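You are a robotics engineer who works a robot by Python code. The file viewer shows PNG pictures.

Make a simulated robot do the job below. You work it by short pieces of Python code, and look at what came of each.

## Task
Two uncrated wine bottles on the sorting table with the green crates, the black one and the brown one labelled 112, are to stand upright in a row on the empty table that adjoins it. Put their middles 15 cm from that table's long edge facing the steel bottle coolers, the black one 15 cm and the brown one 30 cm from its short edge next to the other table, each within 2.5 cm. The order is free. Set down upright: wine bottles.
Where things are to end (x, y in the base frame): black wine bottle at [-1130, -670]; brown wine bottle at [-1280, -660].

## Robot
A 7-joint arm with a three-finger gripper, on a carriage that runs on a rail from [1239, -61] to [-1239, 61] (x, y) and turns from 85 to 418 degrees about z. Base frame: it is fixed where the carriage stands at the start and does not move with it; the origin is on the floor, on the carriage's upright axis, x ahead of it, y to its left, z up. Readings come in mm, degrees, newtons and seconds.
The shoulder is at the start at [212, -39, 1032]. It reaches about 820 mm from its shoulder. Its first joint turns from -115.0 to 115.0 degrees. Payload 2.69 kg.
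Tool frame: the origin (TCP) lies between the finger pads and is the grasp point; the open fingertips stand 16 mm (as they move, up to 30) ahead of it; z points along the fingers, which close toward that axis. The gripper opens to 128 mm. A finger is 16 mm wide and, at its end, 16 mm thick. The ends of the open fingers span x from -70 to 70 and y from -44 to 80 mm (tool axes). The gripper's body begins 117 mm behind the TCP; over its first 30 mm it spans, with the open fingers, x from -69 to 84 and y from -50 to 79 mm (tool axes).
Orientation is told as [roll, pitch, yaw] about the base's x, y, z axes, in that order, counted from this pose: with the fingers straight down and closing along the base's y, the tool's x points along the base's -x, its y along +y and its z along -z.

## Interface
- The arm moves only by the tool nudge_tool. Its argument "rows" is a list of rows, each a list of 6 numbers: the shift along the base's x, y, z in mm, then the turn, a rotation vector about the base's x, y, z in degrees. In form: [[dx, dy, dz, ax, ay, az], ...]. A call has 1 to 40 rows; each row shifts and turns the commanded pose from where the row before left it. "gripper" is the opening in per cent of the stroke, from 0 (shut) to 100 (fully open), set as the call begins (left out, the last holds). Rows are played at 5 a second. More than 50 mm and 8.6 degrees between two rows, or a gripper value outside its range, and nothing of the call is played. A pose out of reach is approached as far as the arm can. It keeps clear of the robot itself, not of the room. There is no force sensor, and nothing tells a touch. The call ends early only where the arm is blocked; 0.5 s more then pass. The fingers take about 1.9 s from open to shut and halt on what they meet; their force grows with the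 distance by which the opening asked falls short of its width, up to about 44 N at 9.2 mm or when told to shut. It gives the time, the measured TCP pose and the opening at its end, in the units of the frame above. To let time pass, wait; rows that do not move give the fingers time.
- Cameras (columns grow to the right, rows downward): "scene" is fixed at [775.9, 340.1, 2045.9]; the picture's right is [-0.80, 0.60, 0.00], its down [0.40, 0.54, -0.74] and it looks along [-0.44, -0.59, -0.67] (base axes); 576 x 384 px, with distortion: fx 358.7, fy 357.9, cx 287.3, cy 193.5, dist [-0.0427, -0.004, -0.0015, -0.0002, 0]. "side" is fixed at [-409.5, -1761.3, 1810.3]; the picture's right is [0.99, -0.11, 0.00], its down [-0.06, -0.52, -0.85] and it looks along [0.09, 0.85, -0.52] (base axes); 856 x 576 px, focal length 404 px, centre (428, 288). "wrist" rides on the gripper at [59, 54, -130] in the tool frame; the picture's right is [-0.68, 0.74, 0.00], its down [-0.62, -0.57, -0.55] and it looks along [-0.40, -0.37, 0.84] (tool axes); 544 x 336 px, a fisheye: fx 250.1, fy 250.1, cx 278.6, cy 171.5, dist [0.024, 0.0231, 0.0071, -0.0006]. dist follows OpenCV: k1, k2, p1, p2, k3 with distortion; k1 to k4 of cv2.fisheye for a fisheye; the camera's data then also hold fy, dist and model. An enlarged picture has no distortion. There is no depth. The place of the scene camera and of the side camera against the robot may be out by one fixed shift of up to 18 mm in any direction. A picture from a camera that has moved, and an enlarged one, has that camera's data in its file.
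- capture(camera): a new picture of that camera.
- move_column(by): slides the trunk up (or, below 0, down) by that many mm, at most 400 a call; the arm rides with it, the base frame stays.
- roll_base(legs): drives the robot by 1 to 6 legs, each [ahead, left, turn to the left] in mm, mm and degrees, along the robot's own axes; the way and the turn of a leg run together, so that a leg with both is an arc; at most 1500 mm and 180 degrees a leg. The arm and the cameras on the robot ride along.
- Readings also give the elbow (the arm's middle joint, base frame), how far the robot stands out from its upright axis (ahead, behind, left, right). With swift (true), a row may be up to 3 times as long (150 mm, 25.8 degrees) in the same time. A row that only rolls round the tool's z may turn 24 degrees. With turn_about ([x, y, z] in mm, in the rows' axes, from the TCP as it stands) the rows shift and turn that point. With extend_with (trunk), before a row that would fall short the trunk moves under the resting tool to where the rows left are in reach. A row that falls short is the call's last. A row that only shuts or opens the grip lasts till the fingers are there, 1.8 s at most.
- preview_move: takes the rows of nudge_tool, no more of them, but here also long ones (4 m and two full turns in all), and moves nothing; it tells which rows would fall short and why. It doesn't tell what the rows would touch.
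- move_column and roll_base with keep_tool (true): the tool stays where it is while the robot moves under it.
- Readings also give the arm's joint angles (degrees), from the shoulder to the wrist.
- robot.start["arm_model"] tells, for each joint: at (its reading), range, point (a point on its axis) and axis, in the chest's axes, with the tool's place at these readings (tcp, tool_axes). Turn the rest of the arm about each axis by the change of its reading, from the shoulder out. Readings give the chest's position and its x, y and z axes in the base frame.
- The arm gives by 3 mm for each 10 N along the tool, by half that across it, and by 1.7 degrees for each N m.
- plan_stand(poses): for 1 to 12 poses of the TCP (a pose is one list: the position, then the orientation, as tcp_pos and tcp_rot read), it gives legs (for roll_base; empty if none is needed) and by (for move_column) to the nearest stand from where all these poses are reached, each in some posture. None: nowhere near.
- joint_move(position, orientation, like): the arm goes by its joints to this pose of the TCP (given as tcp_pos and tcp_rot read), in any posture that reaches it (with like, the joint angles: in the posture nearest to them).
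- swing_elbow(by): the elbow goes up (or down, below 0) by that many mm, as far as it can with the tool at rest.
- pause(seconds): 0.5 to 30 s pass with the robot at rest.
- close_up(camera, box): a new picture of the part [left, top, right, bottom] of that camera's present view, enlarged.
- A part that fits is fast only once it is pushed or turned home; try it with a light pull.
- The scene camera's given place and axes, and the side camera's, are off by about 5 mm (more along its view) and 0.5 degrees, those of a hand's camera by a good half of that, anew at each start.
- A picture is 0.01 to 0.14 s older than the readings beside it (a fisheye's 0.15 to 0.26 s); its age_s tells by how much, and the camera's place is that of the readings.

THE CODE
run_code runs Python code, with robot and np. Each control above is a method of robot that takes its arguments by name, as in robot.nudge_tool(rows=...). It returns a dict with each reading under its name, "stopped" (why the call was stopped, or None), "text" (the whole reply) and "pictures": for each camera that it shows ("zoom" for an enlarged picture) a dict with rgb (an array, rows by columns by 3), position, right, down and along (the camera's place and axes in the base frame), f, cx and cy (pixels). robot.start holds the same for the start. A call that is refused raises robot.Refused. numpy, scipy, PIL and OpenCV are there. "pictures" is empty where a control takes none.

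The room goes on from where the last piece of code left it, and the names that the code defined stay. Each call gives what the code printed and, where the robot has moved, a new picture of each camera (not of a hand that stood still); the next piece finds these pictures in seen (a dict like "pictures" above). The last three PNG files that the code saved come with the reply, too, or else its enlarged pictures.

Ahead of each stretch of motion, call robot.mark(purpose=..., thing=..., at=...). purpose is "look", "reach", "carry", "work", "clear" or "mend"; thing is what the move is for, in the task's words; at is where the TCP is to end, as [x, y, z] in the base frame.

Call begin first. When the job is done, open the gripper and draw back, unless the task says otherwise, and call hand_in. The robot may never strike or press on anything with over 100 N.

Request:
begin()

```text
The code runs in /workdir/runs/start0.
time_s: 0.0
tcp_pos: [580.8, -110.2, 1128.3]
tcp_rot: [0.0, 0.0, 0.1]
finger_gap: 128.3
joint angles: [14.4, -3.4, 31.3, 33.8, -64.8, 153.5, -75.7]
elbow: [388.9, -72.5, 1278.1]
trunk travel left (down, up): [-669.0, 321.0]
robot x, y, heading: [0.6, 0.8, 0.2]
stands out: [1454.0, 1454.0, 242.0, 219.0]
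chest position: [-0.4, 0.1, 1051.6]
chest axes: [[1.0, 0.0, 0.0], [0.0, 1.0, 0.0], [0.0, 0.0, 1.0]]
at 0 s; pictures: scene, wrist, side
```

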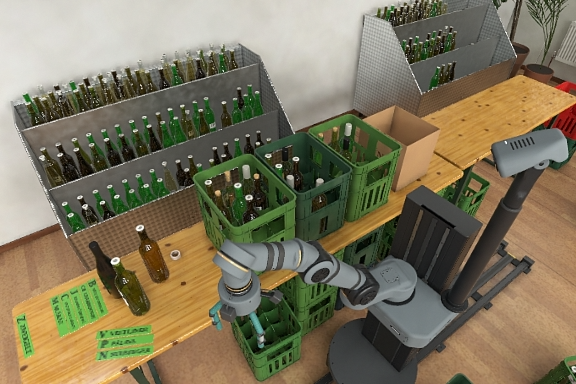

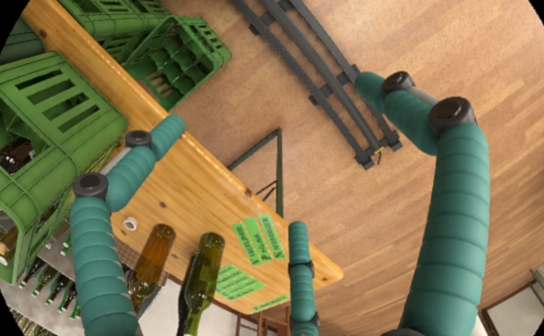

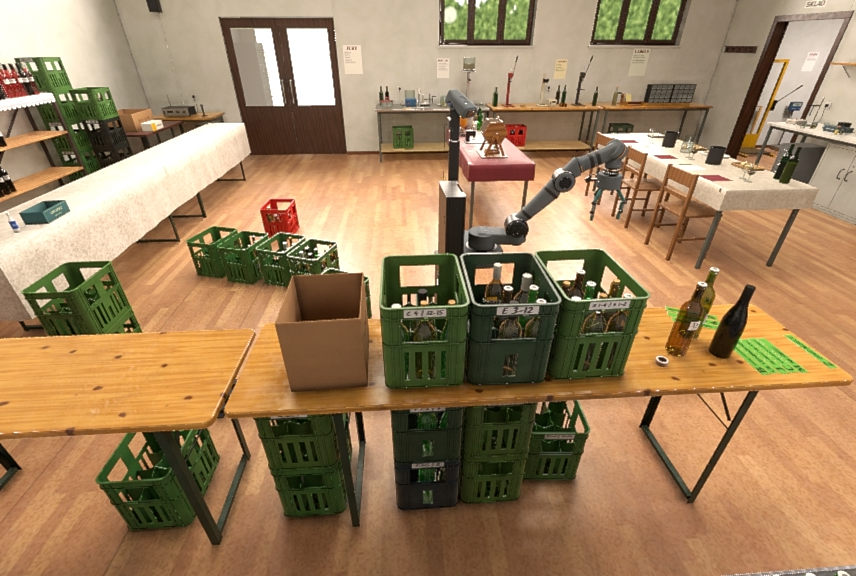

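```python
import json
s=robot.start
print(s.keys())
print(s['text'])
print(s['arm_model'])
for k,v in s['pictures'].items():
    print(k,{a:b for a,b in v.items() if a!='rgb'})
z1=robot.close_up(camera='scene',box=[60,200,210,330])
z2=robot.close_up(camera='side',box=[640,250,800,380])
for z in (z1,z2):
    print(z['text'])
    for k,v in z['pictures'].items():
        print(k,v['rgb'].shape,{a:b for a,b in v.items() if a!='rgb'})
```

```text
dict_keys(['stopped', 'text', 'time_s', 'tcp_pos', 'tcp_rot', 'finger_gap', 'joint angles', 'elbow', 'trunk travel left (down, up)', 'robot x, y, heading', 'stands out', 'chest position', 'chest axes', 'pictures', 'arm_model'])
time_s: 0.0
tcp_pos: [580.8, -110.2, 1128.3]
tcp_rot: [0.0, 0.0, 0.1]
finger_gap: 128.3
joint angles: [14.4, -3.4, 31.3, 33.8, -64.8, 153.5, -75.7]
elbow: [388.9, -72.5, 1278.1]
trunk travel left (down, up): [-669.0, 321.0]
robot x, y, heading: [0.6, 0.8, 0.2]
stands out: [1454.0, 1454.0, 242.0, 219.0]
chest position: [-0.4, 0.1, 1051.6]
chest axes: [[1.0, 0.0, 0.0], [0.0, 1.0, 0.0], [0.0, 0.0, 1.0]]
{'at': [14.38, -3.45, 31.35, 33.77, -64.76, 153.47, -75.67], 'range': [[-112.0, 112.0], [-135.0, 135.0], [-18.0, 155.0], [2.0, 147.0], [-164.0, 164.0], [-164.0, 164.0], [-172.0, 172.0]], 'point': [[60.0, 0.0, -100.0], [212.1, -39.0, -20.0], [212.1, -39.0, 0.0], [388.2, -73.0, 227.0], [440.2, -83.0, 290.3], [581.4, -110.3, 357.0], [581.4, -110.3, 287.0]], 'axis': [[0.0, 0.0, -1.0], [0.0, 0.0, -1.0], [0.1896, 0.9819, 0.0], [0.1896, 0.9819, 0.0], [0.8907, -0.172, 0.4208], [0.8391, 0.2141, -0.5], [0.0002, 0.0001, -1.0]], 'slides': [False, False, False, False, False, False, False], 'tcp': [581.4, -110.3, 77.0], 'tool_axes': [[-1.0, 0.0003, -0.0001], [0.0003, 1.0, 0.0001], [0.0002, 0.0001, -1.0]]}
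scene {'position': array([ 775.9,  340.1, 2045.9]), 'right': array([-0.8023,  0.597 ,  0.    ]), 'down': array([ 0.4029,  0.5415, -0.7379]), 'along': array([-0.4405, -0.592 , -0.6749]), 'f': 358.7, 'cx': 287.3, 'cy': 193.5, 'fy': 357.9, 'dist': array([-0.0427, -0.004 , -0.0015, -0.0002,  0.    ]), 'model': 'radial', 'age_s': 0.098}
wrist {'position': array([ 521.2,  -55.2, 1259.3]), 'right': array([ 6.769e-01,  7.361e-01, -3.000e-04]), 'down': array([ 0.6155, -0.5657,  0.5488]), 'along': array([ 0.4037, -0.3717, -0.8361]), 'f': 250.1, 'cx': 278.6, 'cy': 171.5, 'fy': 250.1, 'dist': array([ 0.024 ,  0.0231,  0.0071, -0.0006]), 'model': 'fisheye', 'age_s': 0.195}
side {'position': array([ -409.5, -1761.3,  1810.3]), 'right': array([ 0.994 , -0.1091,  0.    ]), 'down': array([-0.0567, -0.5164, -0.8545]), 'along': array([ 0.0932,  0.8494, -0.5195]), 'f': 404.4, 'cx': 428.0, 'cy': 288.0, 'age_s': 0.043}
2.86 times; it has an f, cx and cy of its own
zoom (384, 576, 3) {'position': array([ 775.9,  340.1, 2045.9]), 'right': array([-0.8023,  0.597 ,  0.    ]), 'down': array([ 0.4029,  0.5415, -0.7379]), 'along': array([-0.4405, -0.592 , -0.6749]), 'f': 1024.9, 'cx': 732.3, 'cy': -18.8, 'age_s': 0.098}
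4.43 times; it has an f, cx and cy of its own
zoom (576, 856, 3) {'position': array([ -409.5, -1761.3,  1810.3]), 'right': array([ 0.994 , -0.1091,  0.    ]), 'down': array([-0.0567, -0.5164, -0.8545]), 'along': array([ 0.0932,  0.8494, -0.5195]), 'f': 1791.8, 'cx': -865.8, 'cy': 168.4, 'age_s': 0.043}
at 0 s; pictures: 002_zoom.png, 003_zoom.png
```

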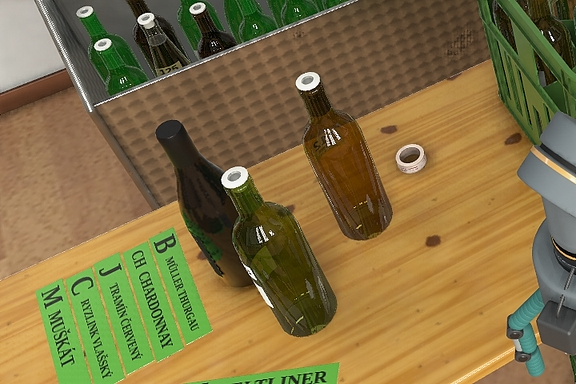

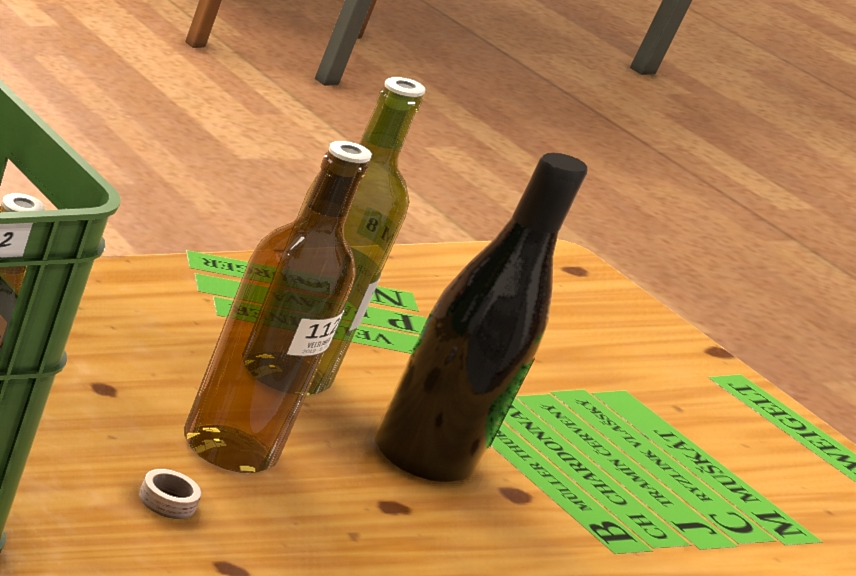

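```python
import cv2
from PIL import Image
from scipy.spatial.transform import Rotation as Rot
np.set_printoptions(precision=1,suppress=True)
def ray(c,u,v):
    f=c['f'];fy=c.get('fy',f)
    K=np.array([[f,0,c['cx']],[0,fy,c['cy']],[0,0,1.]])
    p=np.array([[[u,v]]],float)
    m=c.get('model')
    if m=='fisheye': x,y=cv2.fisheye.undistortPoints(p,K,np.array(c['dist']).reshape(4,1))[0,0]
    elif m=='radial': x,y=cv2.undistortPoints(p,K,np.array(c['dist']))[0,0]
    else: x,y=(u-c['cx'])/f,(v-c['cy'])/fy
    d=x*c['right']+y*c['down']+c['along']
    return np.array(c['position'],float),d/np.linalg.norm(d)
def proj(c,P):
    P=np.atleast_2d(np.array(P,float))-c['position']
    q=np.stack([P@c['right'],P@c['down'],P@c['along']],1)
    f=c['f'];fy=c.get('fy',f)
    K=np.array([[f,0,c['cx']],[0,fy,c['cy']],[0,0,1.]])
    m=c.get('model')
    if m=='fisheye': return cv2.fisheye.projectPoints(q.reshape(-1,1,3),np.zeros(3),np.zeros(3),K,np.array(c['dist']).reshape(4,1))[0].reshape(-1,2)
    return cv2.projectPoints(q,np.zeros(3),np.zeros(3),K,np.array(c['dist']) if m=='radial' else None)[0].reshape(-1,2)
def tri(*rs):
    A=np.zeros((3,3));b=np.zeros(3)
    for o,d in rs:
        M=np.eye(3)-np.outer(d,d);A+=M;b+=M@o
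    P=np.linalg.solve(A,b)
    return P,[round(np.linalg.norm(np.cross(P-o,d)),1) for o,d in rs]
def onz(r,z):
    o,d=r;return o+d*(z-o[2])/d[2]
A=z1['pictures']['zoom'];B=z2['pictures']['zoom']
print('black',tri(ray(A,169,130),ray(B,563.5,163)))
print('brown',tri(ray(A,308,80),ray(B,350,150)))
print('green',tri(ray(A,235,177),ray(B,404,86)))
print('tape',tri(ray(A,410,154),ray(B,171,485)))
print('knot',tri(ray(A,433,241),ray(B,104,389)))
print('knot',tri(ray(A,389,129),ray(B,231,570)))
z3=robot.close_up(camera='scene',box=[400,60,576,200])['pictures']['zoom']
z4=robot.close_up(camera='side',box=[0,300,300,460])['pictures']['zoom']
z5=robot.close_up(camera='side',box=[260,80,680,420])['pictures']['zoom']
```

```text
black (array([ 843.8, -687.5, 1085.1]), [np.float64(6.1), np.float64(6.1)])
brown (array([ 682. , -660.7, 1091.1]), [np.float64(6.8), np.float64(6.8)])
green (array([ 801. , -565.5, 1090. ]), [np.float64(6.7), np.float64(6.7)])
tape (array([ 583.9, -722.1,  806.5]), [np.float64(7.1), np.float64(7.1)])
knot (array([ 618.9, -573.4,  788.2]), [np.float64(6.5), np.float64(6.5)])
knot (array([ 588. , -803.9,  788.3]), [np.float64(6.4), np.float64(6.4)])
at 0 s; pictures: 004_zoom.png, 005_zoom.png, 006_zoom.png
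```

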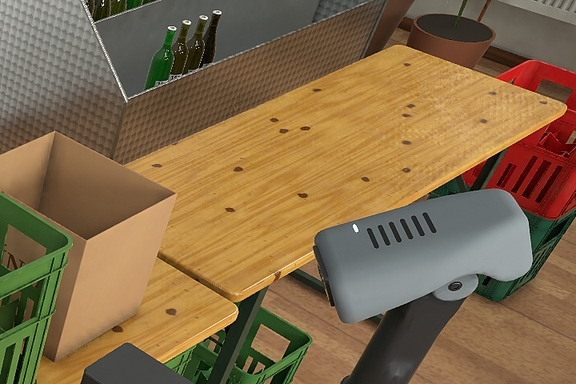

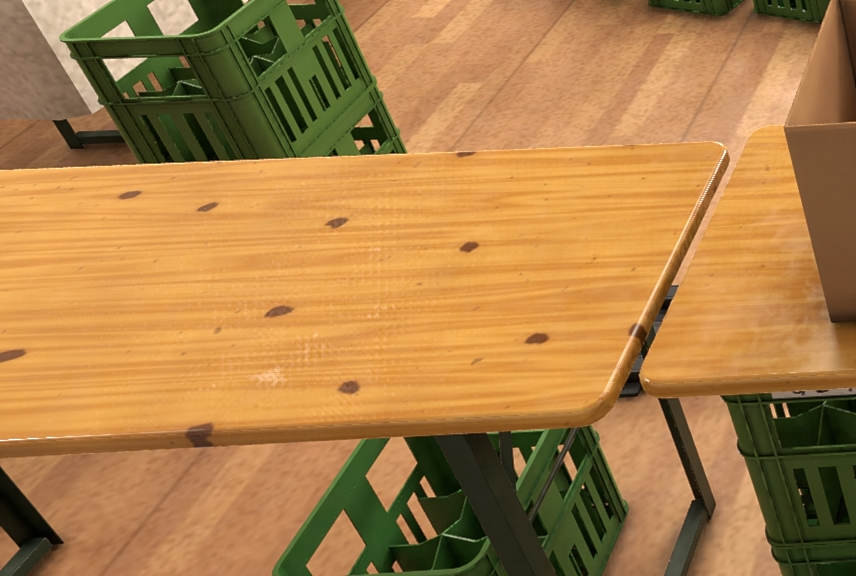

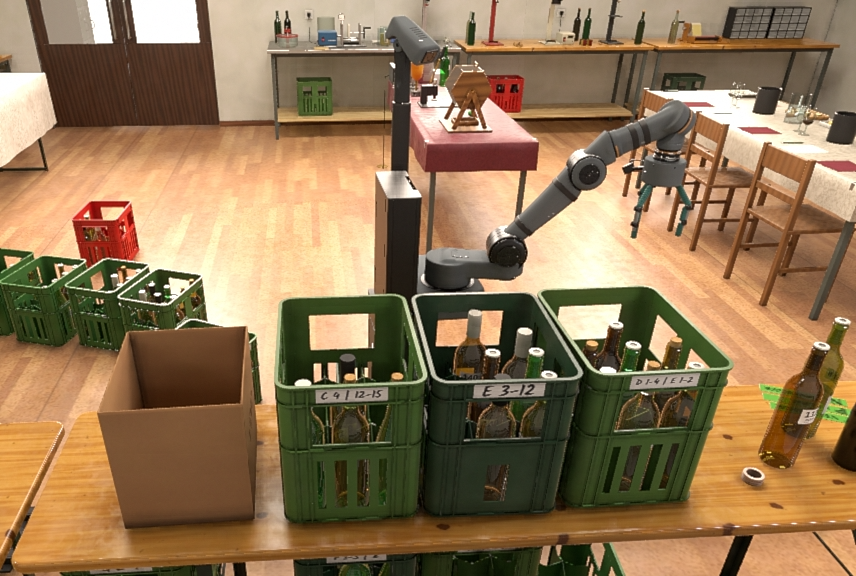

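```python
for n,a,b in [('k1',(304,196),(468,246)),('k2',(230,210),(537,339)),('k3',(239,169),(348,387)),('k4',(365,179),(337,222)),('k5',(305,128),(10,355)),('k6',(406,171),(207,207))]:
    print(n,tri(ray(z3,*a),ray(z4,*b)))
for zt in (775,788):
  print(zt)
  for p in [(724,144),(607,412),(300,427),(0,440),(400,154),(660,280),(755,128),(642,384)]:
    print(p,onz(ray(z4,*p),zt))
  for p in [(240,294),(160,247),(125,163),(395,44),(567,105)]:
    print('sc',p,onz(ray(z3,*p),zt))
S=s['pictures']['scene'];D=s['pictures']['side'];W=s['pictures']['wrist']
w1=robot.close_up(camera='wrist',box=[90,190,290,336])['pictures']['zoom']
z6=robot.close_up(camera='scene',box=[170,90,450,280])['pictures']['zoom']
z7=robot.close_up(camera='side',box=[560,130,660,230])['pictures']['zoom']
print({a:b for a,b in w1.items() if a!='rgb'})
```

```text
k1 (array([-1331.7,  -456.1,   791.8]), [np.float64(64.3), np.float64(64.3)])
k2 (array([-1224.5,  -571. ,   731.1]), [np.float64(73.4), np.float64(73.4)])
k3 (array([-1400.8,  -655.2,   746.9]), [np.float64(62.8), np.float64(62.8)])
k4 (array([-1516.8,  -403.3,   800. ]), [np.float64(57.2), np.float64(57.2)])
k5 (array([-1732.2,  -648.2,   790.8]), [np.float64(20.7), np.float64(20.7)])
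k6 (array([-1690.9,  -369.9,   793.6]), [np.float64(35.8), np.float64(35.8)])
775
(724, 144) [-990.7 -323.4  775. ]
(607, 412) [-994.  -817.5  775. ]
(300, 427) [-1322.2  -802.1   775. ]
(0, 440) [-1636.1  -785.    775. ]
(400, 154) [-1454.7  -296.7   775. ]
(660, 280) [-998.4 -608.1  775. ]
(755, 128) [-954.5 -287.5  775. ]
(642, 384) [-967.9 -780.4  775. ]
sc (240, 294) [-1010.4  -348.    775. ]
sc (160, 247) [-1018.4  -560.3   775. ]
sc (125, 163) [-1261.1  -847.3   775. ]
sc (395, 44) [-2546.6  -800.6   775. ]
sc (567, 105) [-2534.4  -298.4   775. ]
788
(724, 144) [-983.4 -341.5  788. ]
(607, 412) [-986.7 -829.4  788. ]
(300, 427) [-1310.7  -814.1   788. ]
(0, 440) [-1620.7  -797.2   788. ]
(400, 154) [-1441.5  -315.1   788. ]
(660, 280) [-991.1 -622.6  788. ]
(755, 128) [-947.7 -306.   788. ]
(642, 384) [-960.8 -792.7  788. ]
sc (240, 294) [-992.1 -340.9  788. ]
sc (160, 247) [-1000.1  -551.1   788. ]
sc (125, 163) [-1240.2  -835.1   788. ]
sc (395, 44) [-2512.6  -788.9   788. ]
sc (567, 105) [-2500.6  -291.9   788. ]
{'position': array([ 521.2,  -55.2, 1259.3]), 'right': array([ 0.7,  0.7, -0. ]), 'down': array([ 0.6, -0.6,  0.5]), 'along': array([ 0.4, -0.4, -0.8]), 'f': 485.3, 'cx': 518.3, 'cy': 27.8, 'age_s': 0.195}
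at 0 s; pictures: 007_zoom.png, 008_zoom.png, 009_zoom.png
```

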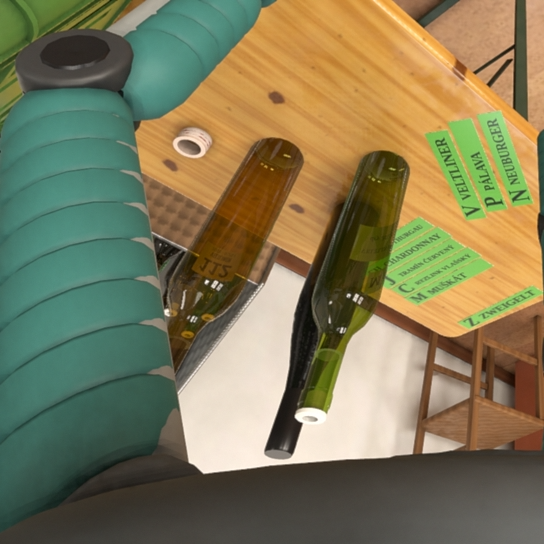

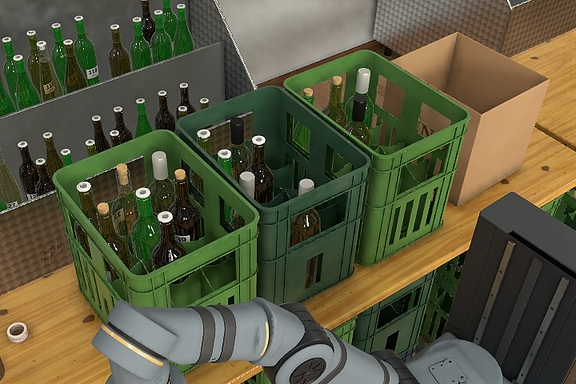

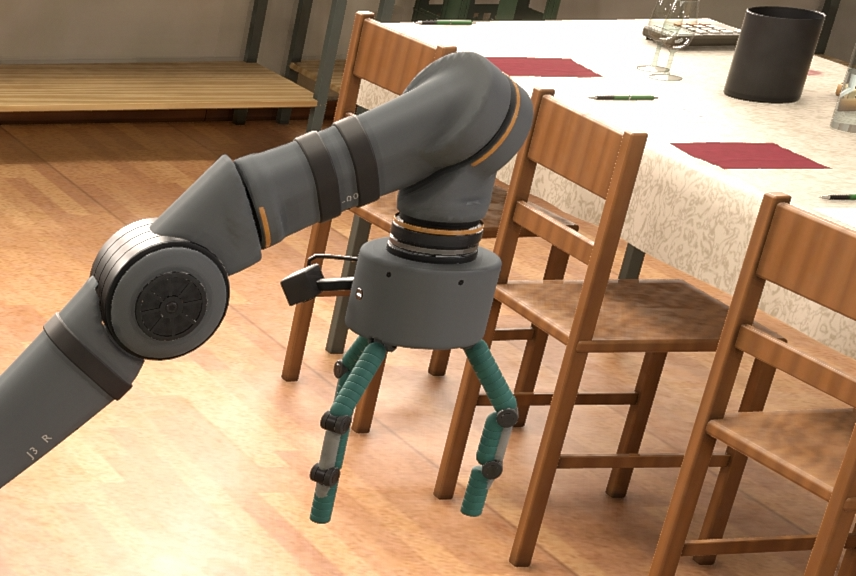

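```python
print('green top',tri(ray(A,235,177),ray(B,404,86),ray(w1,311,415)))
print('black top',tri(ray(A,169,130),ray(B,563.5,163),ray(w1,278,454)))
print('tape',tri(ray(A,410,154),ray(B,171,485),ray(w1,190,146)))
print('knot',tri(ray(A,433,241),ray(B,104,389),ray(w1,277,97)))
print('knot',tri(ray(A,389,129),ray(B,231,570),ray(w1,170,165)))
print('knot',tri(ray(B,394,507),ray(w1,296,209)))
# crates
for n,a,b in [('c1 far right',(54,168),(730,367)),('c2 near-left',(368,168),(414,296)),('c3 near left',(469,118),(280,299)),('box near left',(549,80),(127,331)),('box near right',(484,113),(247,327)),('box far left',(458,32),(98,412)),('bottle',(363,72),(303,382))]:
    print(n,tri(ray(z6,*a),ray(z5,*b)))
for poses in ([[844,-688,1050,0,0,0]],[[844,-688,1050,0,0,0],[844,-688,1150,0,0,0]],[[-1130,-670,1050,0,0,0]],[[-1280,-660,1050,0,0,0]],[[-1280,-660,1050,0,0,-90],[-1280,-660,1120,0,0,-90]]):
    try:
        r=robot.plan_stand(poses=poses);print(r['text'])
    except Exception as e: print(e)
z8=robot.close_up(camera='scene',box=[220,150,576,384])['pictures']['zoom']
z9=robot.close_up(camera='side',box=[170,170,520,400])['pictures']['zoom']
```

```text
green top (array([ 798.5, -567.6, 1085.7]), [np.float64(9.6), np.float64(5.7), np.float64(7.3)])
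black top (array([ 840.5, -690.3, 1081.7]), [np.float64(9.2), np.float64(5.1), np.float64(7.2)])
tape (array([ 584.7, -719.8,  802.6]), [np.float64(9.6), np.float64(5.6), np.float64(5.5)])
knot (array([ 619.2, -571.7,  785.8]), [np.float64(8.1), np.float64(5.4), np.float64(3.6)])
knot (array([ 587.7, -802.5,  784.9]), [np.float64(8.9), np.float64(4.7), np.float64(5.1)])
knot (array([ 764.6, -746.2,  786. ]), [np.float64(0.8), np.float64(0.8)])
c1 far right (array([ 402.7, -778.4, 1131.1]), [np.float64(10.5), np.float64(10.5)])
c2 near-left (array([-124.4, -417. , 1119.3]), [np.float64(10.9), np.float64(10.9)])
c3 near left (array([-423.9, -408.8, 1123.8]), [np.float64(9.2), np.float64(9.2)])
box near left (array([-759.2, -431.6, 1080.9]), [np.float64(3.4), np.float64(3.4)])
box near right (array([-506.6, -433.6, 1080.8]), [np.float64(1.7), np.float64(1.7)])
box far left (array([-759.8, -727.3, 1082.7]), [np.float64(1.6), np.float64(1.6)])
bottle (array([-388.1, -709.7, 1104.6]), [np.float64(7.1), np.float64(7.1)])
legs: [[748.2, -36.7, 0.0], [0.0, 0.0, -60.0]]
by: 300.0
legs: [[766.6, -37.6, 0.0], [0.0, 0.0, -60.0]]
by: 300.0
legs: [[-1013.1, 49.7, 0.0], [0.0, 0.0, -90.0]]
by: 300.0
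legs: [[-1177.4, 57.8, 0.0], [0.0, 0.0, -90.0]]
by: 300.0
legs: [[-1177.4, 57.8, 0.0], [0.0, 0.0, -90.0]]
by: 300.0
at 0 s; pictures: scene, wrist, side, 015_zoom.png, 016_zoom.png
```

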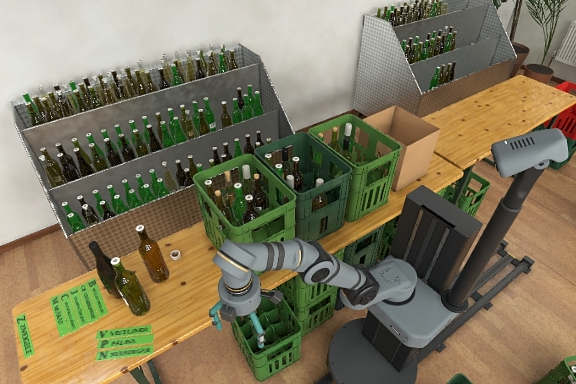

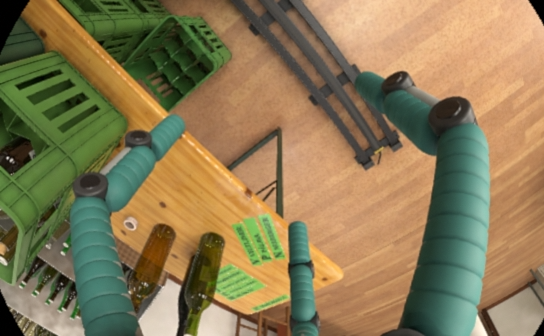

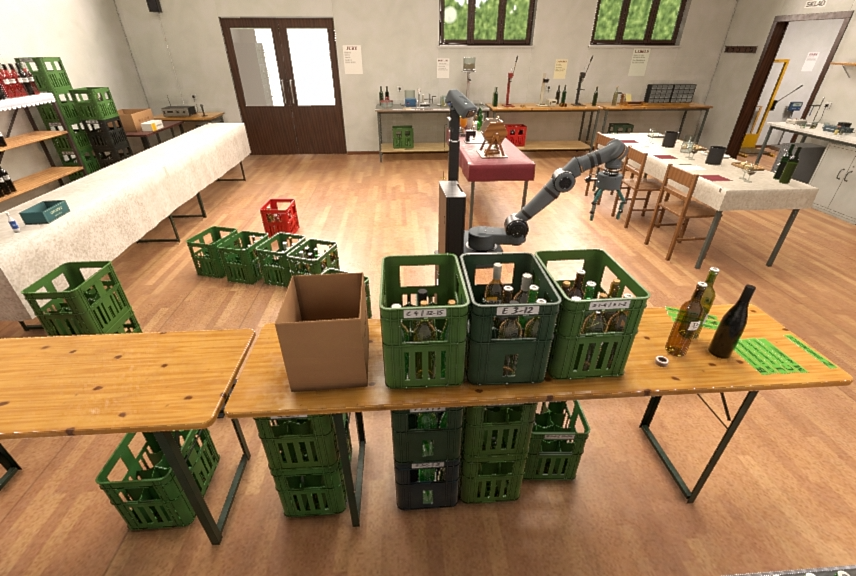

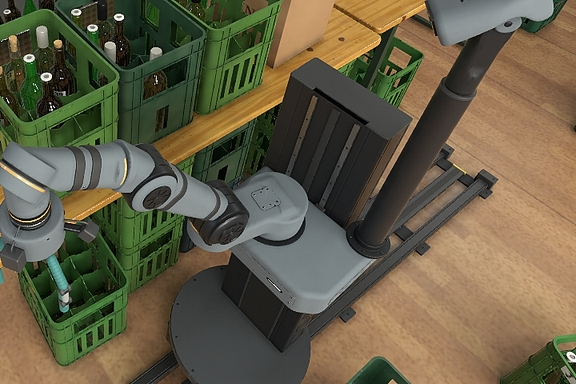

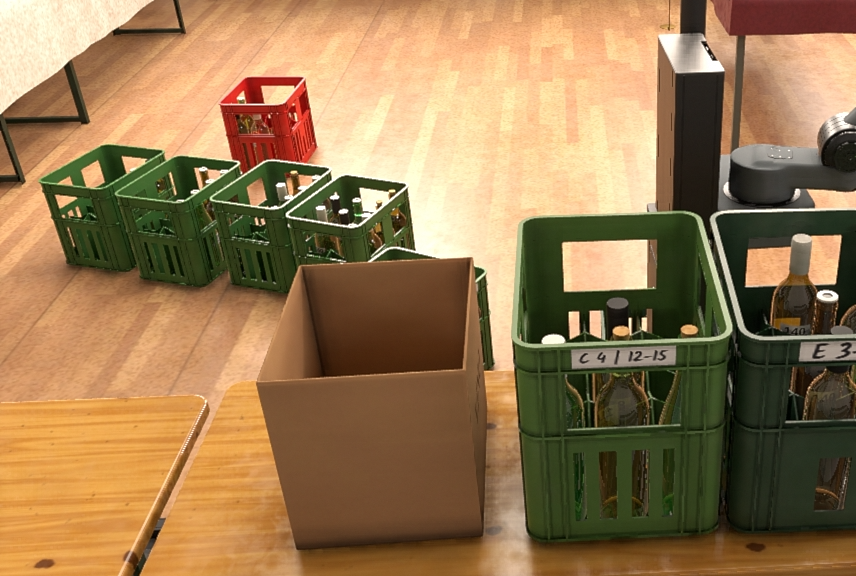

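```python
for n,a,b in [('tall1',(247,175),(524,331)),('tall2',(306,182),(474,312)),('blk',(360,97),(347,357)),('x',(159,155),(608,369)),('cork',(181,172),(592,343)),('cork2',(103,206),(676,340))]:
    print(n,tri(ray(z6,*a),ray(z5,*b)))
for p in [(378,358),(415,378),(345,384),(565,337),(535,357)]:
    print('floorcrate',p,onz(ray(z8,*p),340))
for p in [(388,249),(486,268),(370,260),(290,215),(408,185)]:
    print('floorcrate side',p,onz(ray(z9,*p),340))
# chest plate corners / mast
for p,z in [((292,305),880),((378,255),880),((368,240),880),((412,118),1290),((322,58),1290),((240,268),100),((310,345),100)]:
    print(p,onz(ray(z8,*p),z))
# overlay height marks on bottles in the side zoom
def overlay(c,items,name,scale=1):
    im=np.ascontiguousarray(c['rgb'].copy())
    if scale!=1: im=cv2.resize(im,None,fx=scale,fy=scale,interpolation=cv2.INTER_CUBIC)
    for P,col in items:
        q=proj(c,P)*scale
        if len(q)==1: cv2.circle(im,tuple(np.round(q[0]).astype(int)),2,col,-1)
        else: cv2.polylines(im,[np.round(q*16).astype(np.int32)],False,col,1,cv2.LINE_AA,4)
    Image.fromarray(im).save(name)
def circ(x,y,z,r):
    t=np.linspace(0,2*np.pi,40);return np.stack([x+r*np.cos(t),y+r*np.sin(t),z+0*t],1)
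zb=robot.close_up(camera='side',box=[655,262,775,366])['pictures']['zoom']
it=[]
for (u,v),zt,R in [((563.5,163),1083,41),((350,150),1089,37)]:
    P=onz(ray(B,u,v),zt);print(P)
    for dz in (0,30,60,90): it.append((circ(P[0],P[1],zt-dz,15),(255,0,0)))
    it.append((circ(P[0],P[1],786,R),(0,255,255)))
overlay(zb,it,'ov.png',1.5)
```

```text
tall1 (array([  81.3, -561.8, 1102.1]), [np.float64(7.7), np.float64(7.7)])
tall2 (array([  -2.2, -471.8, 1103.3]), [np.float64(8.3), np.float64(8.3)])
blk (array([-300.5, -631.1, 1106.1]), [np.float64(5.1), np.float64(5.1)])
x (array([ 194. , -723.1, 1104.1]), [np.float64(7.8), np.float64(7.8)])
cork (array([ 193.9, -639.4, 1112.7]), [np.float64(6.4), np.float64(6.4)])
cork2 (array([ 371.4, -642.4, 1111.1]), [np.float64(7.5), np.float64(7.5)])
floorcrate (378, 358) [-233.3  310.8  340. ]
floorcrate (415, 378) [-269.9  404.9  340. ]
floorcrate (345, 384) [-97.2 295.9 340. ]
floorcrate (565, 337) [-734.2  609.6  340. ]
floorcrate (535, 357) [-602.6  582.2  340. ]
floorcrate side (388, 249) [-864.4  999.5  340. ]
floorcrate side (486, 268) [-560.6  846.7  340. ]
floorcrate side (370, 260) [-911.8  934.6  340. ]
floorcrate side (290, 215) [-1209.4  1273.    340. ]
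floorcrate side (408, 185) [-841.3 1467.5  340. ]
(292, 305) [138.4 148.1 880. ]
(378, 255) [-111.3  189.7  880. ]
(368, 240) [-126.4  153.4  880. ]
(412, 118) [ -93.7  119.  1290. ]
(322, 58) [ -99.7  -86.3 1290. ]
(240, 268) [-243.7 -188.3  100. ]
(310, 345) [-228.   145.4  100. ]
[ 837.5 -686.5 1083. ]
[ 675.5 -658.7 1089. ]
at 0 s; pictures: ov.png
```

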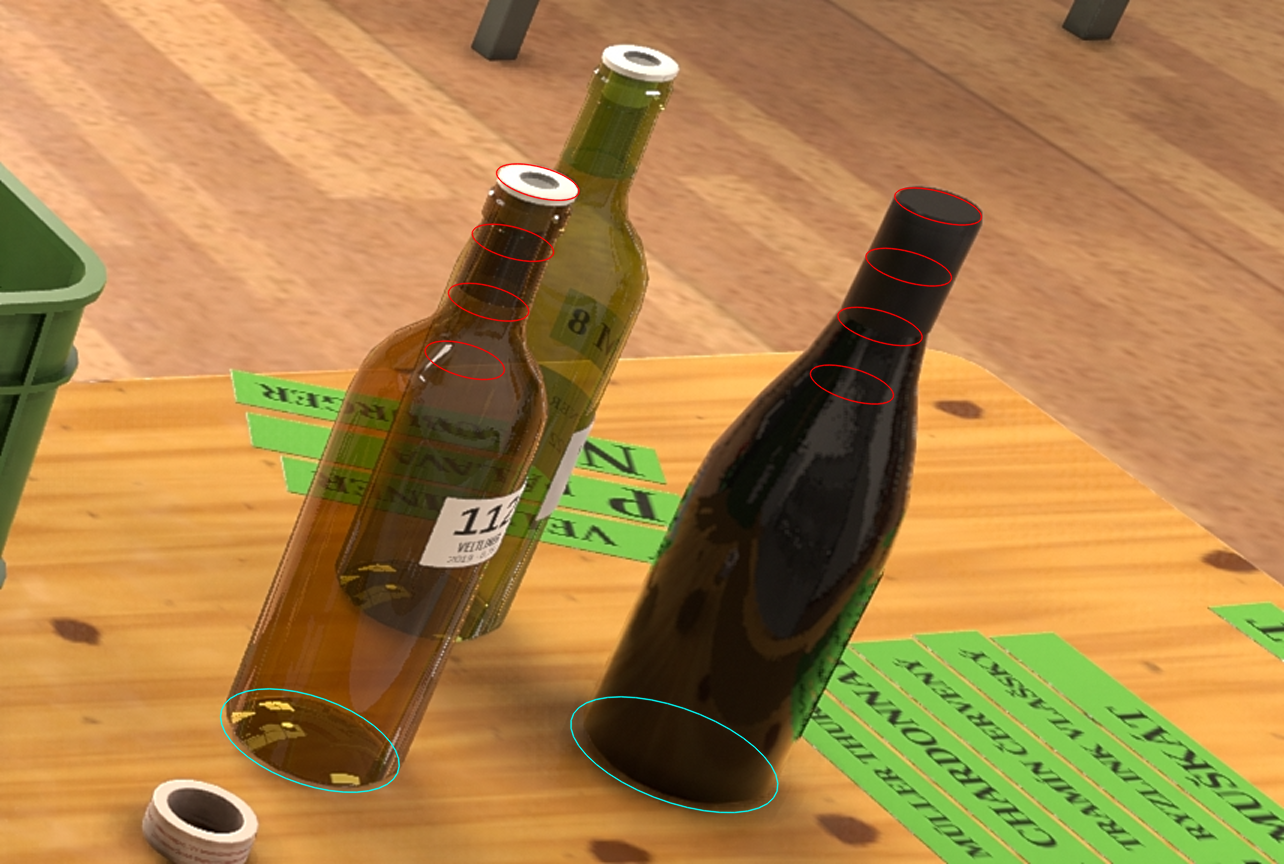

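```python
robot.mark(purpose='reach',thing='brown wine bottle labelled 112',at=[679,-661,1052])
r=robot.move_column(by=315);print(r['text'])
r=robot.roll_base(legs=[[612,478,-82]]);print(r['text'])
```

```text
time_s: 4.1
tcp_pos: [581.6, -109.9, 1443.4]
tcp_rot: [0.0, 0.1, 0.1]
finger_gap: 128.3
joint angles: [14.4, -3.5, 31.4, 33.8, -64.7, 153.4, -75.6]
elbow: [388.8, -74.3, 1592.6]
trunk travel left (down, up): [-984.0, 6.0]
robot x, y, heading: [0.6, 0.8, 0.2]
stands out: [1454.0, 1454.0, 242.0, 218.0]
chest position: [0.8, 0.0, 1367.3]
chest axes: [[1.0, 0.0, -0.0002], [0.0, 1.0, -0.0001], [0.0002, 0.0001, 1.0]]
time_s: 8.3
tcp_pos: [664.8, -625.3, 1444.1]
tcp_rot: [0.0, 0.0, -82.6]
finger_gap: 128.3
joint angles: [14.4, -3.5, 31.4, 33.7, -64.8, 153.6, -75.8]
elbow: [677.4, -428.9, 1593.7]
trunk travel left (down, up): [-984.0, 6.0]
robot x, y, heading: [700.7, -37.2, -82.6]
stands out: [661.0, 507.0, 760.0, 2137.0]
chest position: [698.4, -34.1, 1366.1]
chest axes: [[0.1319, -0.9913, 0.0002], [0.9913, 0.1319, 0.0004], [-0.0005, 0.0002, 1.0]]
cut short: leg 1
at 8 s; pictures: scene, wrist, side
```

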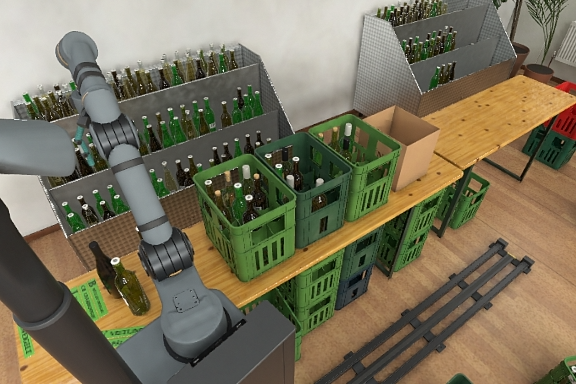

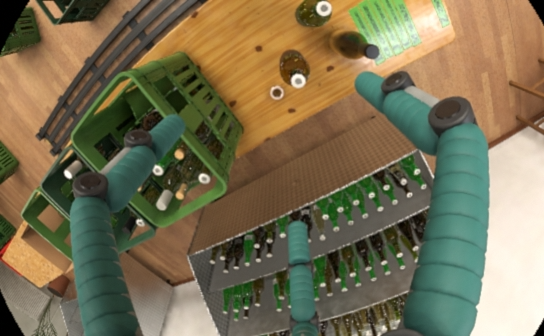

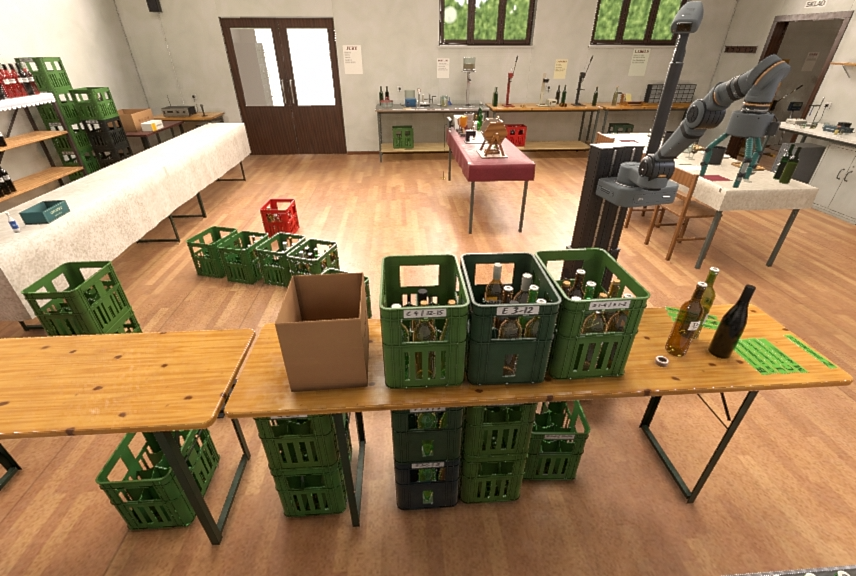

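```python
W2=seen['wrist']
w2=robot.close_up(camera='wrist',box=[255,0,395,110])['pictures']['zoom']
print({a:b for a,b in w2.items() if a!='rgb'},w2['rgb'].shape)
for P in ([679,-661,1088],[840,-690,1082],[798,-567,1086]): print(proj(w2,P))
```

```text
{'position': array([ 710.7, -558.4, 1574.8]), 'right': array([ 0.8, -0.6,  0. ]), 'down': array([-0.5, -0.7,  0.5]), 'along': array([-0.3, -0.4, -0.8]), 'f': 781.1, 'cx': 85.8, 'cy': 707.3, 'age_s': 0.204} (544, 544, 3)
[[140.7 401.1]]
[[414.4 268.3]]
[[240.5  90.7]]
at 8 s; pictures: 022_zoom.png
```

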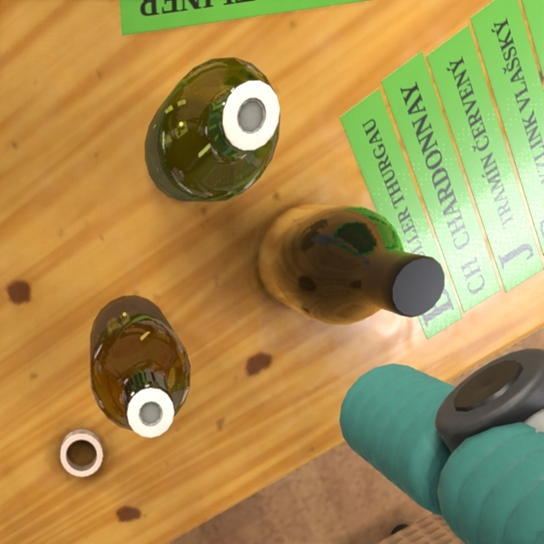

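```python
from scipy.optimize import least_squares
obs=[]
def add(c,kind,d):
    for k,uv in d.items(): obs.append((c,kind,k,np.array(uv,float)))
add(A,'scene',dict(black=(169,130),brown=(308,80),green=(235,177),tape=(410,154),k1=(433,241),k2=(389,129)))
add(B,'side',dict(black=(563.5,163),brown=(350,150),green=(404,86),tape=(171,485),k1=(104,389),k2=(231,570),k3=(394,507)))
add(w1,'wrist',dict(green=(311,415),black=(278,454),tape=(190,146),k1=(277,97),k2=(170,165),k3=(296,209)))
add(w2,'wrist',dict(green=(251,115),black=(418,285),brown=(150,412),tape=(81,453),k1=(19,292),k2=(128,513),k3=(259,363)))
def corr(c,kind,x,e=None):
    i={'scene':0,'side':6,'wrist':12}[kind]
    M=np.stack([c['right'],c['down'],c['along']],1)
    p=np.array(c['position'],float)+M@x[i:i+3]
    if kind!='wrist': p=p+x[18:21]
    M=M@Rot.from_rotvec(np.radians(x[i+3:i+6])).as_matrix()
    if e is not None:
        p=p+e[:3];M=Rot.from_rotvec(np.radians(e[3:])).as_matrix()@M
    d=dict(c);d.update(position=p,right=M[:,0],down=M[:,1],along=M[:,2]);return d
def ba():
    names=sorted({o[2] for o in obs})
    wc=[]
    for o in obs:
        if o[1]=='wrist' and not any(o[0] is w for w in wc): wc.append(o[0])
    P0=[tri(*[ray(o[0],*o[3]) for o in obs if o[2]==n])[0] for n in names]
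    sig=np.array([4,4,7,.35,.35,.35]*2+[2,2,3,.2,.2,.2]+[9,9,9]+[1,1,1,.1,.1,.1]*len(wc))
    n0=len(sig)
    def res(x):
        r=list(x[:n0]/sig)
        for c,kind,k,uv in obs:
            e=None
            if kind=='wrist':
                j=[c is w for w in wc].index(True);e=x[21+6*j:27+6*j]
            j=names.index(k)
            r+=list((proj(corr(c,kind,x,e),x[n0+3*j:n0+3*j+3])[0]-uv)/1.2)
        return np.array(r)
    o=least_squares(res,np.r_[np.zeros(n0),np.ravel(P0)])
    C=np.linalg.inv(o.jac.T@o.jac);sd=np.sqrt(np.diag(C))
    print('cost',o.cost,'cams',np.round(o.x[:21],2))
    out={}
    for j,n in enumerate(names):
        out[n]=o.x[n0+3*j:n0+3*j+3];print(n,out[n],sd[n0+3*j:n0+3*j+3])
    return o.x[:21],out
X,PT=ba()
```

```text
cost 5.59627106007578 cams [ 1.1 -0.   3.3 -0.3  0.1  0.3  0.5  0.7 -1.4 -0.2  0.3  0.2 -0.1  0.1
 -0.6  0.1 -0.  -0.1 -5.1 -3.9 -5.2]
black [ 841.1 -699.6 1072.6] [2.5 2.2 3.6]
brown [ 679.7 -670.1 1077.8] [2.1 2.1 3.5]
green [ 799.4 -576.7 1076.2] [2.3 2.  3.5]
k1 [ 619.  -581.3  772.9] [2.3 2.2 4.4]
k2 [ 587.  -811.9  773.3] [2.5 2.6 4.3]
k3 [ 769.3 -759.6  774.8] [2.9 2.6 4.4]
tape [ 584.3 -728.5  790.5] [2.4 2.4 4.3]
at 8 s; pictures: none, as the robot has not moved
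```

```python
from scipy.interpolate import splprep,splev
def path_rows(pts,vmax=45,acc=15,v_end=6,rot=(0,0,0),blend=60):
    pts=[np.array(p,float) for p in pts]
    # polyline with rounded corners
    dense=[pts[0]]
    for i in range(1,len(pts)-1):
        a,b,c=pts[i-1],pts[i],pts[i+1]
        bl=blend[i-1] if hasattr(blend,'__len__') else blend
        r_=min(bl,np.linalg.norm(b-a)/(1 if i==1 else 2),np.linalg.norm(c-b)/(1 if i==len(pts)-2 else 2))*0.999
        p0=b+(a-b)/np.linalg.norm(a-b)*r_;p1=b+(c-b)/np.linalg.norm(c-b)*r_
        for t in np.linspace(0,1,15): dense.append((1-t)**2*p0+2*t*(1-t)*b+t*t*p1)
    dense.append(pts[-1]);dense=np.array(dense)
    sl=np.r_[0,np.cumsum(np.linalg.norm(np.diff(dense,axis=0),axis=1))];L=sl[-1]
    for n in range(1,41):
        i=np.arange(n)
        v=np.minimum(np.minimum(acc*(i+0.7),v_end+acc*0.7*(n-1-i)),vmax)
        if v.sum()>=L:break
    v=v*L/v.sum();ss=np.r_[0,np.cumsum(v)]
    Q=np.stack([np.interp(ss,sl,dense[:,k]) for k in range(3)],1)
    d=np.diff(Q,axis=0)
    return [[*map(float,d[j]),*map(float,np.array(rot)*v[j]/L)] for j in range(n)]
p=np.array(r['tcp_pos'])
rows=path_rows([p,[680,-670,1250],[680,-670,1135]],blend=100)
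print(len(rows));print(robot.preview_move(rows=rows+[[0,0,-45,0,0,0],[0,0,-45,0,0,0]])['text'])
r=robot.nudge_tool(rows=rows,gripper=60);print(r['text'])
```

```text
11
every row is in reach
time_s: 10.8
tcp_pos: [682.7, -669.9, 1133.3]
tcp_rot: [-0.1, 0.1, -82.5]
finger_gap: 76.5
joint angles: [13.7, -5.1, 44.3, 88.8, -14.6, 54.8, -23.1]
elbow: [684.8, -478.1, 1548.7]
joints allow a turn about the tool's z of: [210.0, -150.0]
trunk travel left (down, up): [-984.0, 6.0]
robot x, y, heading: [701.0, -37.2, -82.6]
stands out: [697.0, 507.0, 759.0, 2137.0]
chest position: [699.7, -34.8, 1367.1]
chest axes: [[0.1317, -0.9913, 0.0], [0.9913, 0.1317, 0.0], [0.0, 0.0, 1.0]]
at 11 s; pictures: scene, wrist, side
```

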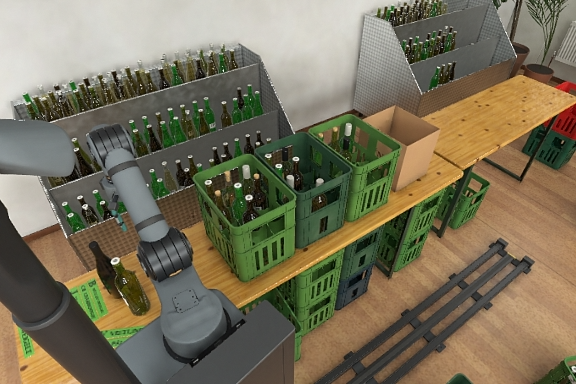

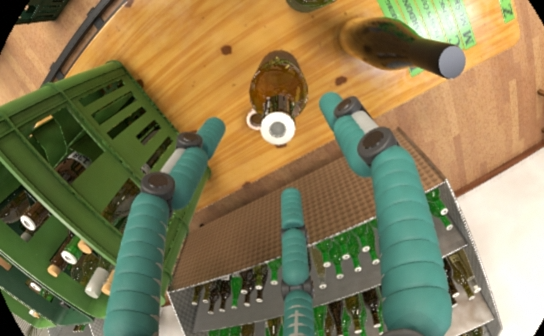

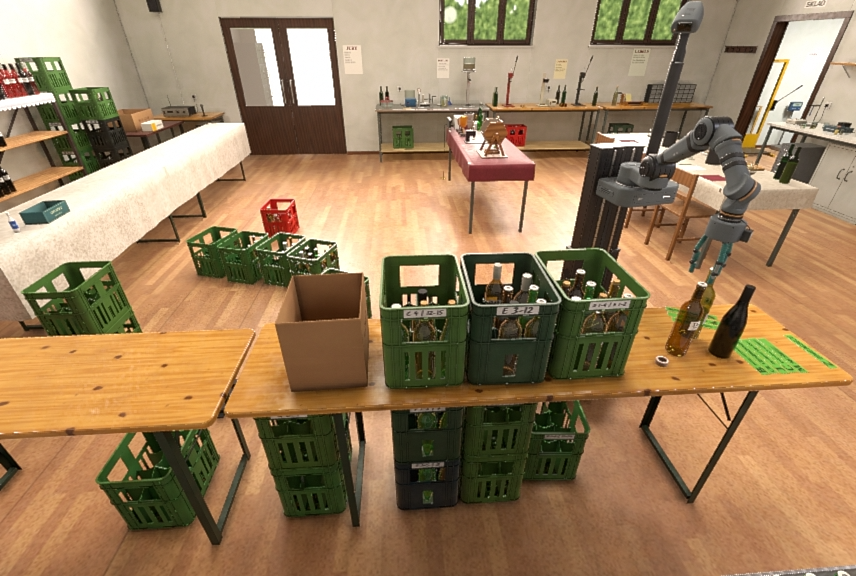

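```python
w3=robot.close_up(camera='wrist',box=[200,30,360,190])['pictures']['zoom']
w3b=robot.close_up(camera='wrist',box=[380,10,500,110])['pictures']['zoom']
s3=robot.close_up(camera='side',box=[660,200,780,320])['pictures']['zoom']
for c in (w3,w3b):
  print({k:proj(corr(c,'wrist',X),v) for k,v in PT.items()})
```

```text
{'black': array([[920.1,  85. ]]), 'brown': array([[264.5, 368.8]]), 'green': array([[ 530.8, -434. ]]), 'k1': array([[97.7, 94.7]]), 'k2': array([[274.5, 409.8]]), 'k3': array([[465.6, 203.1]]), 'tape': array([[201.1, 332.6]])}
{'black': array([[263.1, 323.8]]), 'brown': array([[-258.8,  549.8]]), 'green': array([[-46.8, -89.4]]), 'k1': array([[-391.7,  331.6]]), 'k2': array([[-250.9,  582.4]]), 'k3': array([[-98.7, 417.9]]), 'tape': array([[-309.3,  520.9]])}
at 11 s; pictures: 026_zoom.png, 027_zoom.png, 028_zoom.png
```

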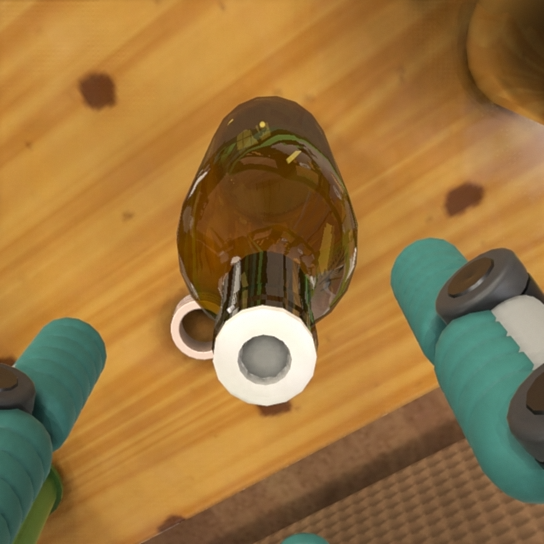

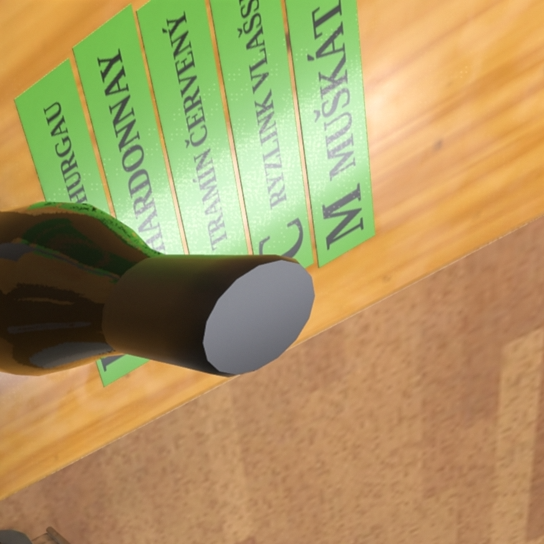

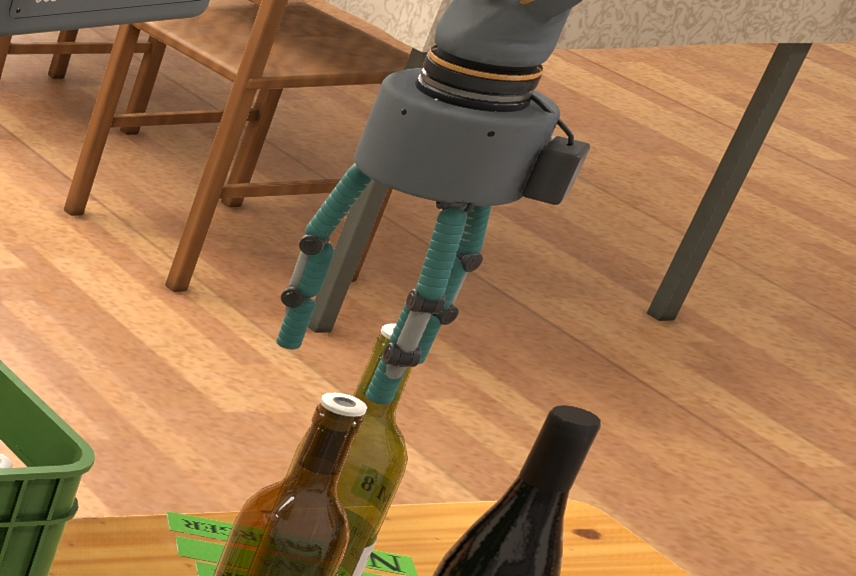

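```python
add(w3,'wrist',dict(brown=(265,355),k1=(97,90),k3=(464,199)))
add(w3b,'wrist',dict(black=(259,317)))
X,PT=ba()
print(proj(corr(s3,'side',X),[r['tcp_pos'],np.array(r['tcp_pos'])+[0,0,117]]))
```

```text
cost 7.870300930522963 cams [ 1.1  0.2  2.6 -0.4  0.1  0.2  0.5  1.  -1.6 -0.2  0.3  0.2  0.5  0.6
 -0.1  0.3  0.  -0.2 -4.2 -4.1 -6.6]
black [ 842.9 -699.1 1069.9] [2.1 1.9 3.2]
brown [ 681.4 -669.4 1074.9] [1.8 1.7 3.1]
green [ 801.  -575.9 1073.7] [2.  1.7 3.1]
k1 [ 620.4 -580.2  770. ] [1.8 1.7 3.8]
k2 [ 588.6 -811.1  770.2] [2.1 2.1 3.8]
k3 [ 771.  -758.8  771.6] [2.3 2.1 3.8]
tape [ 585.8 -727.7  787.5] [2.  2.  3.7]
[[374.3 332.7]
 [436.3 182.5]]
at 11 s; pictures: none, as the robot has not moved
```

```python
p=np.array(r['tcp_pos'])
rows=path_rows([p,[681.5,-669.5,1043]],vmax=30,acc=14)
r=robot.nudge_tool(rows=rows);print(r['text'])
r=robot.nudge_tool(rows=[[0,0,0,0,0,0]],gripper=0);print(r['text'])
s4=robot.close_up(camera='side',box=[640,230,780,370])['pictures']['zoom']
```

```text
time_s: 12.3
tcp_pos: [679.3, -668.3, 1042.9]
tcp_rot: [0.0, 0.1, -82.5]
finger_gap: 76.5
joint angles: [13.5, -4.4, 56.6, 89.0, -10.4, 40.1, -19.4]
elbow: [682.0, -508.3, 1494.8]
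joints allow a turn about the tool's z of: [200.0, -160.0]
trunk travel left (down, up): [-984.0, 6.0]
robot x, y, heading: [701.0, -37.2, -82.6]
stands out: [696.0, 507.0, 759.0, 2137.0]
chest position: [699.7, -34.8, 1367.1]
chest axes: [[0.1317, -0.9913, 0.0], [0.9913, 0.1317, 0.0], [0.0, 0.0, 1.0]]
time_s: 13.9
tcp_pos: [680.8, -669.0, 1043.7]
tcp_rot: [-0.1, -0.1, -82.5]
finger_gap: 28.3
joint angles: [13.4, -4.4, 56.5, 89.1, -10.4, 39.8, -19.3]
elbow: [682.8, -507.6, 1495.8]
joints allow a turn about the tool's z of: [200.0, -160.0]
trunk travel left (down, up): [-984.0, 6.0]
robot x, y, heading: [701.0, -37.2, -82.6]
stands out: [697.0, 507.0, 759.0, 2137.0]
chest position: [700.0, -35.1, 1367.1]
chest axes: [[0.1317, -0.9913, -0.0002], [0.9913, 0.1317, -0.0002], [0.0002, -0.0002, 1.0]]
at 14 s; pictures: scene, wrist, side, 031_zoom.png
```

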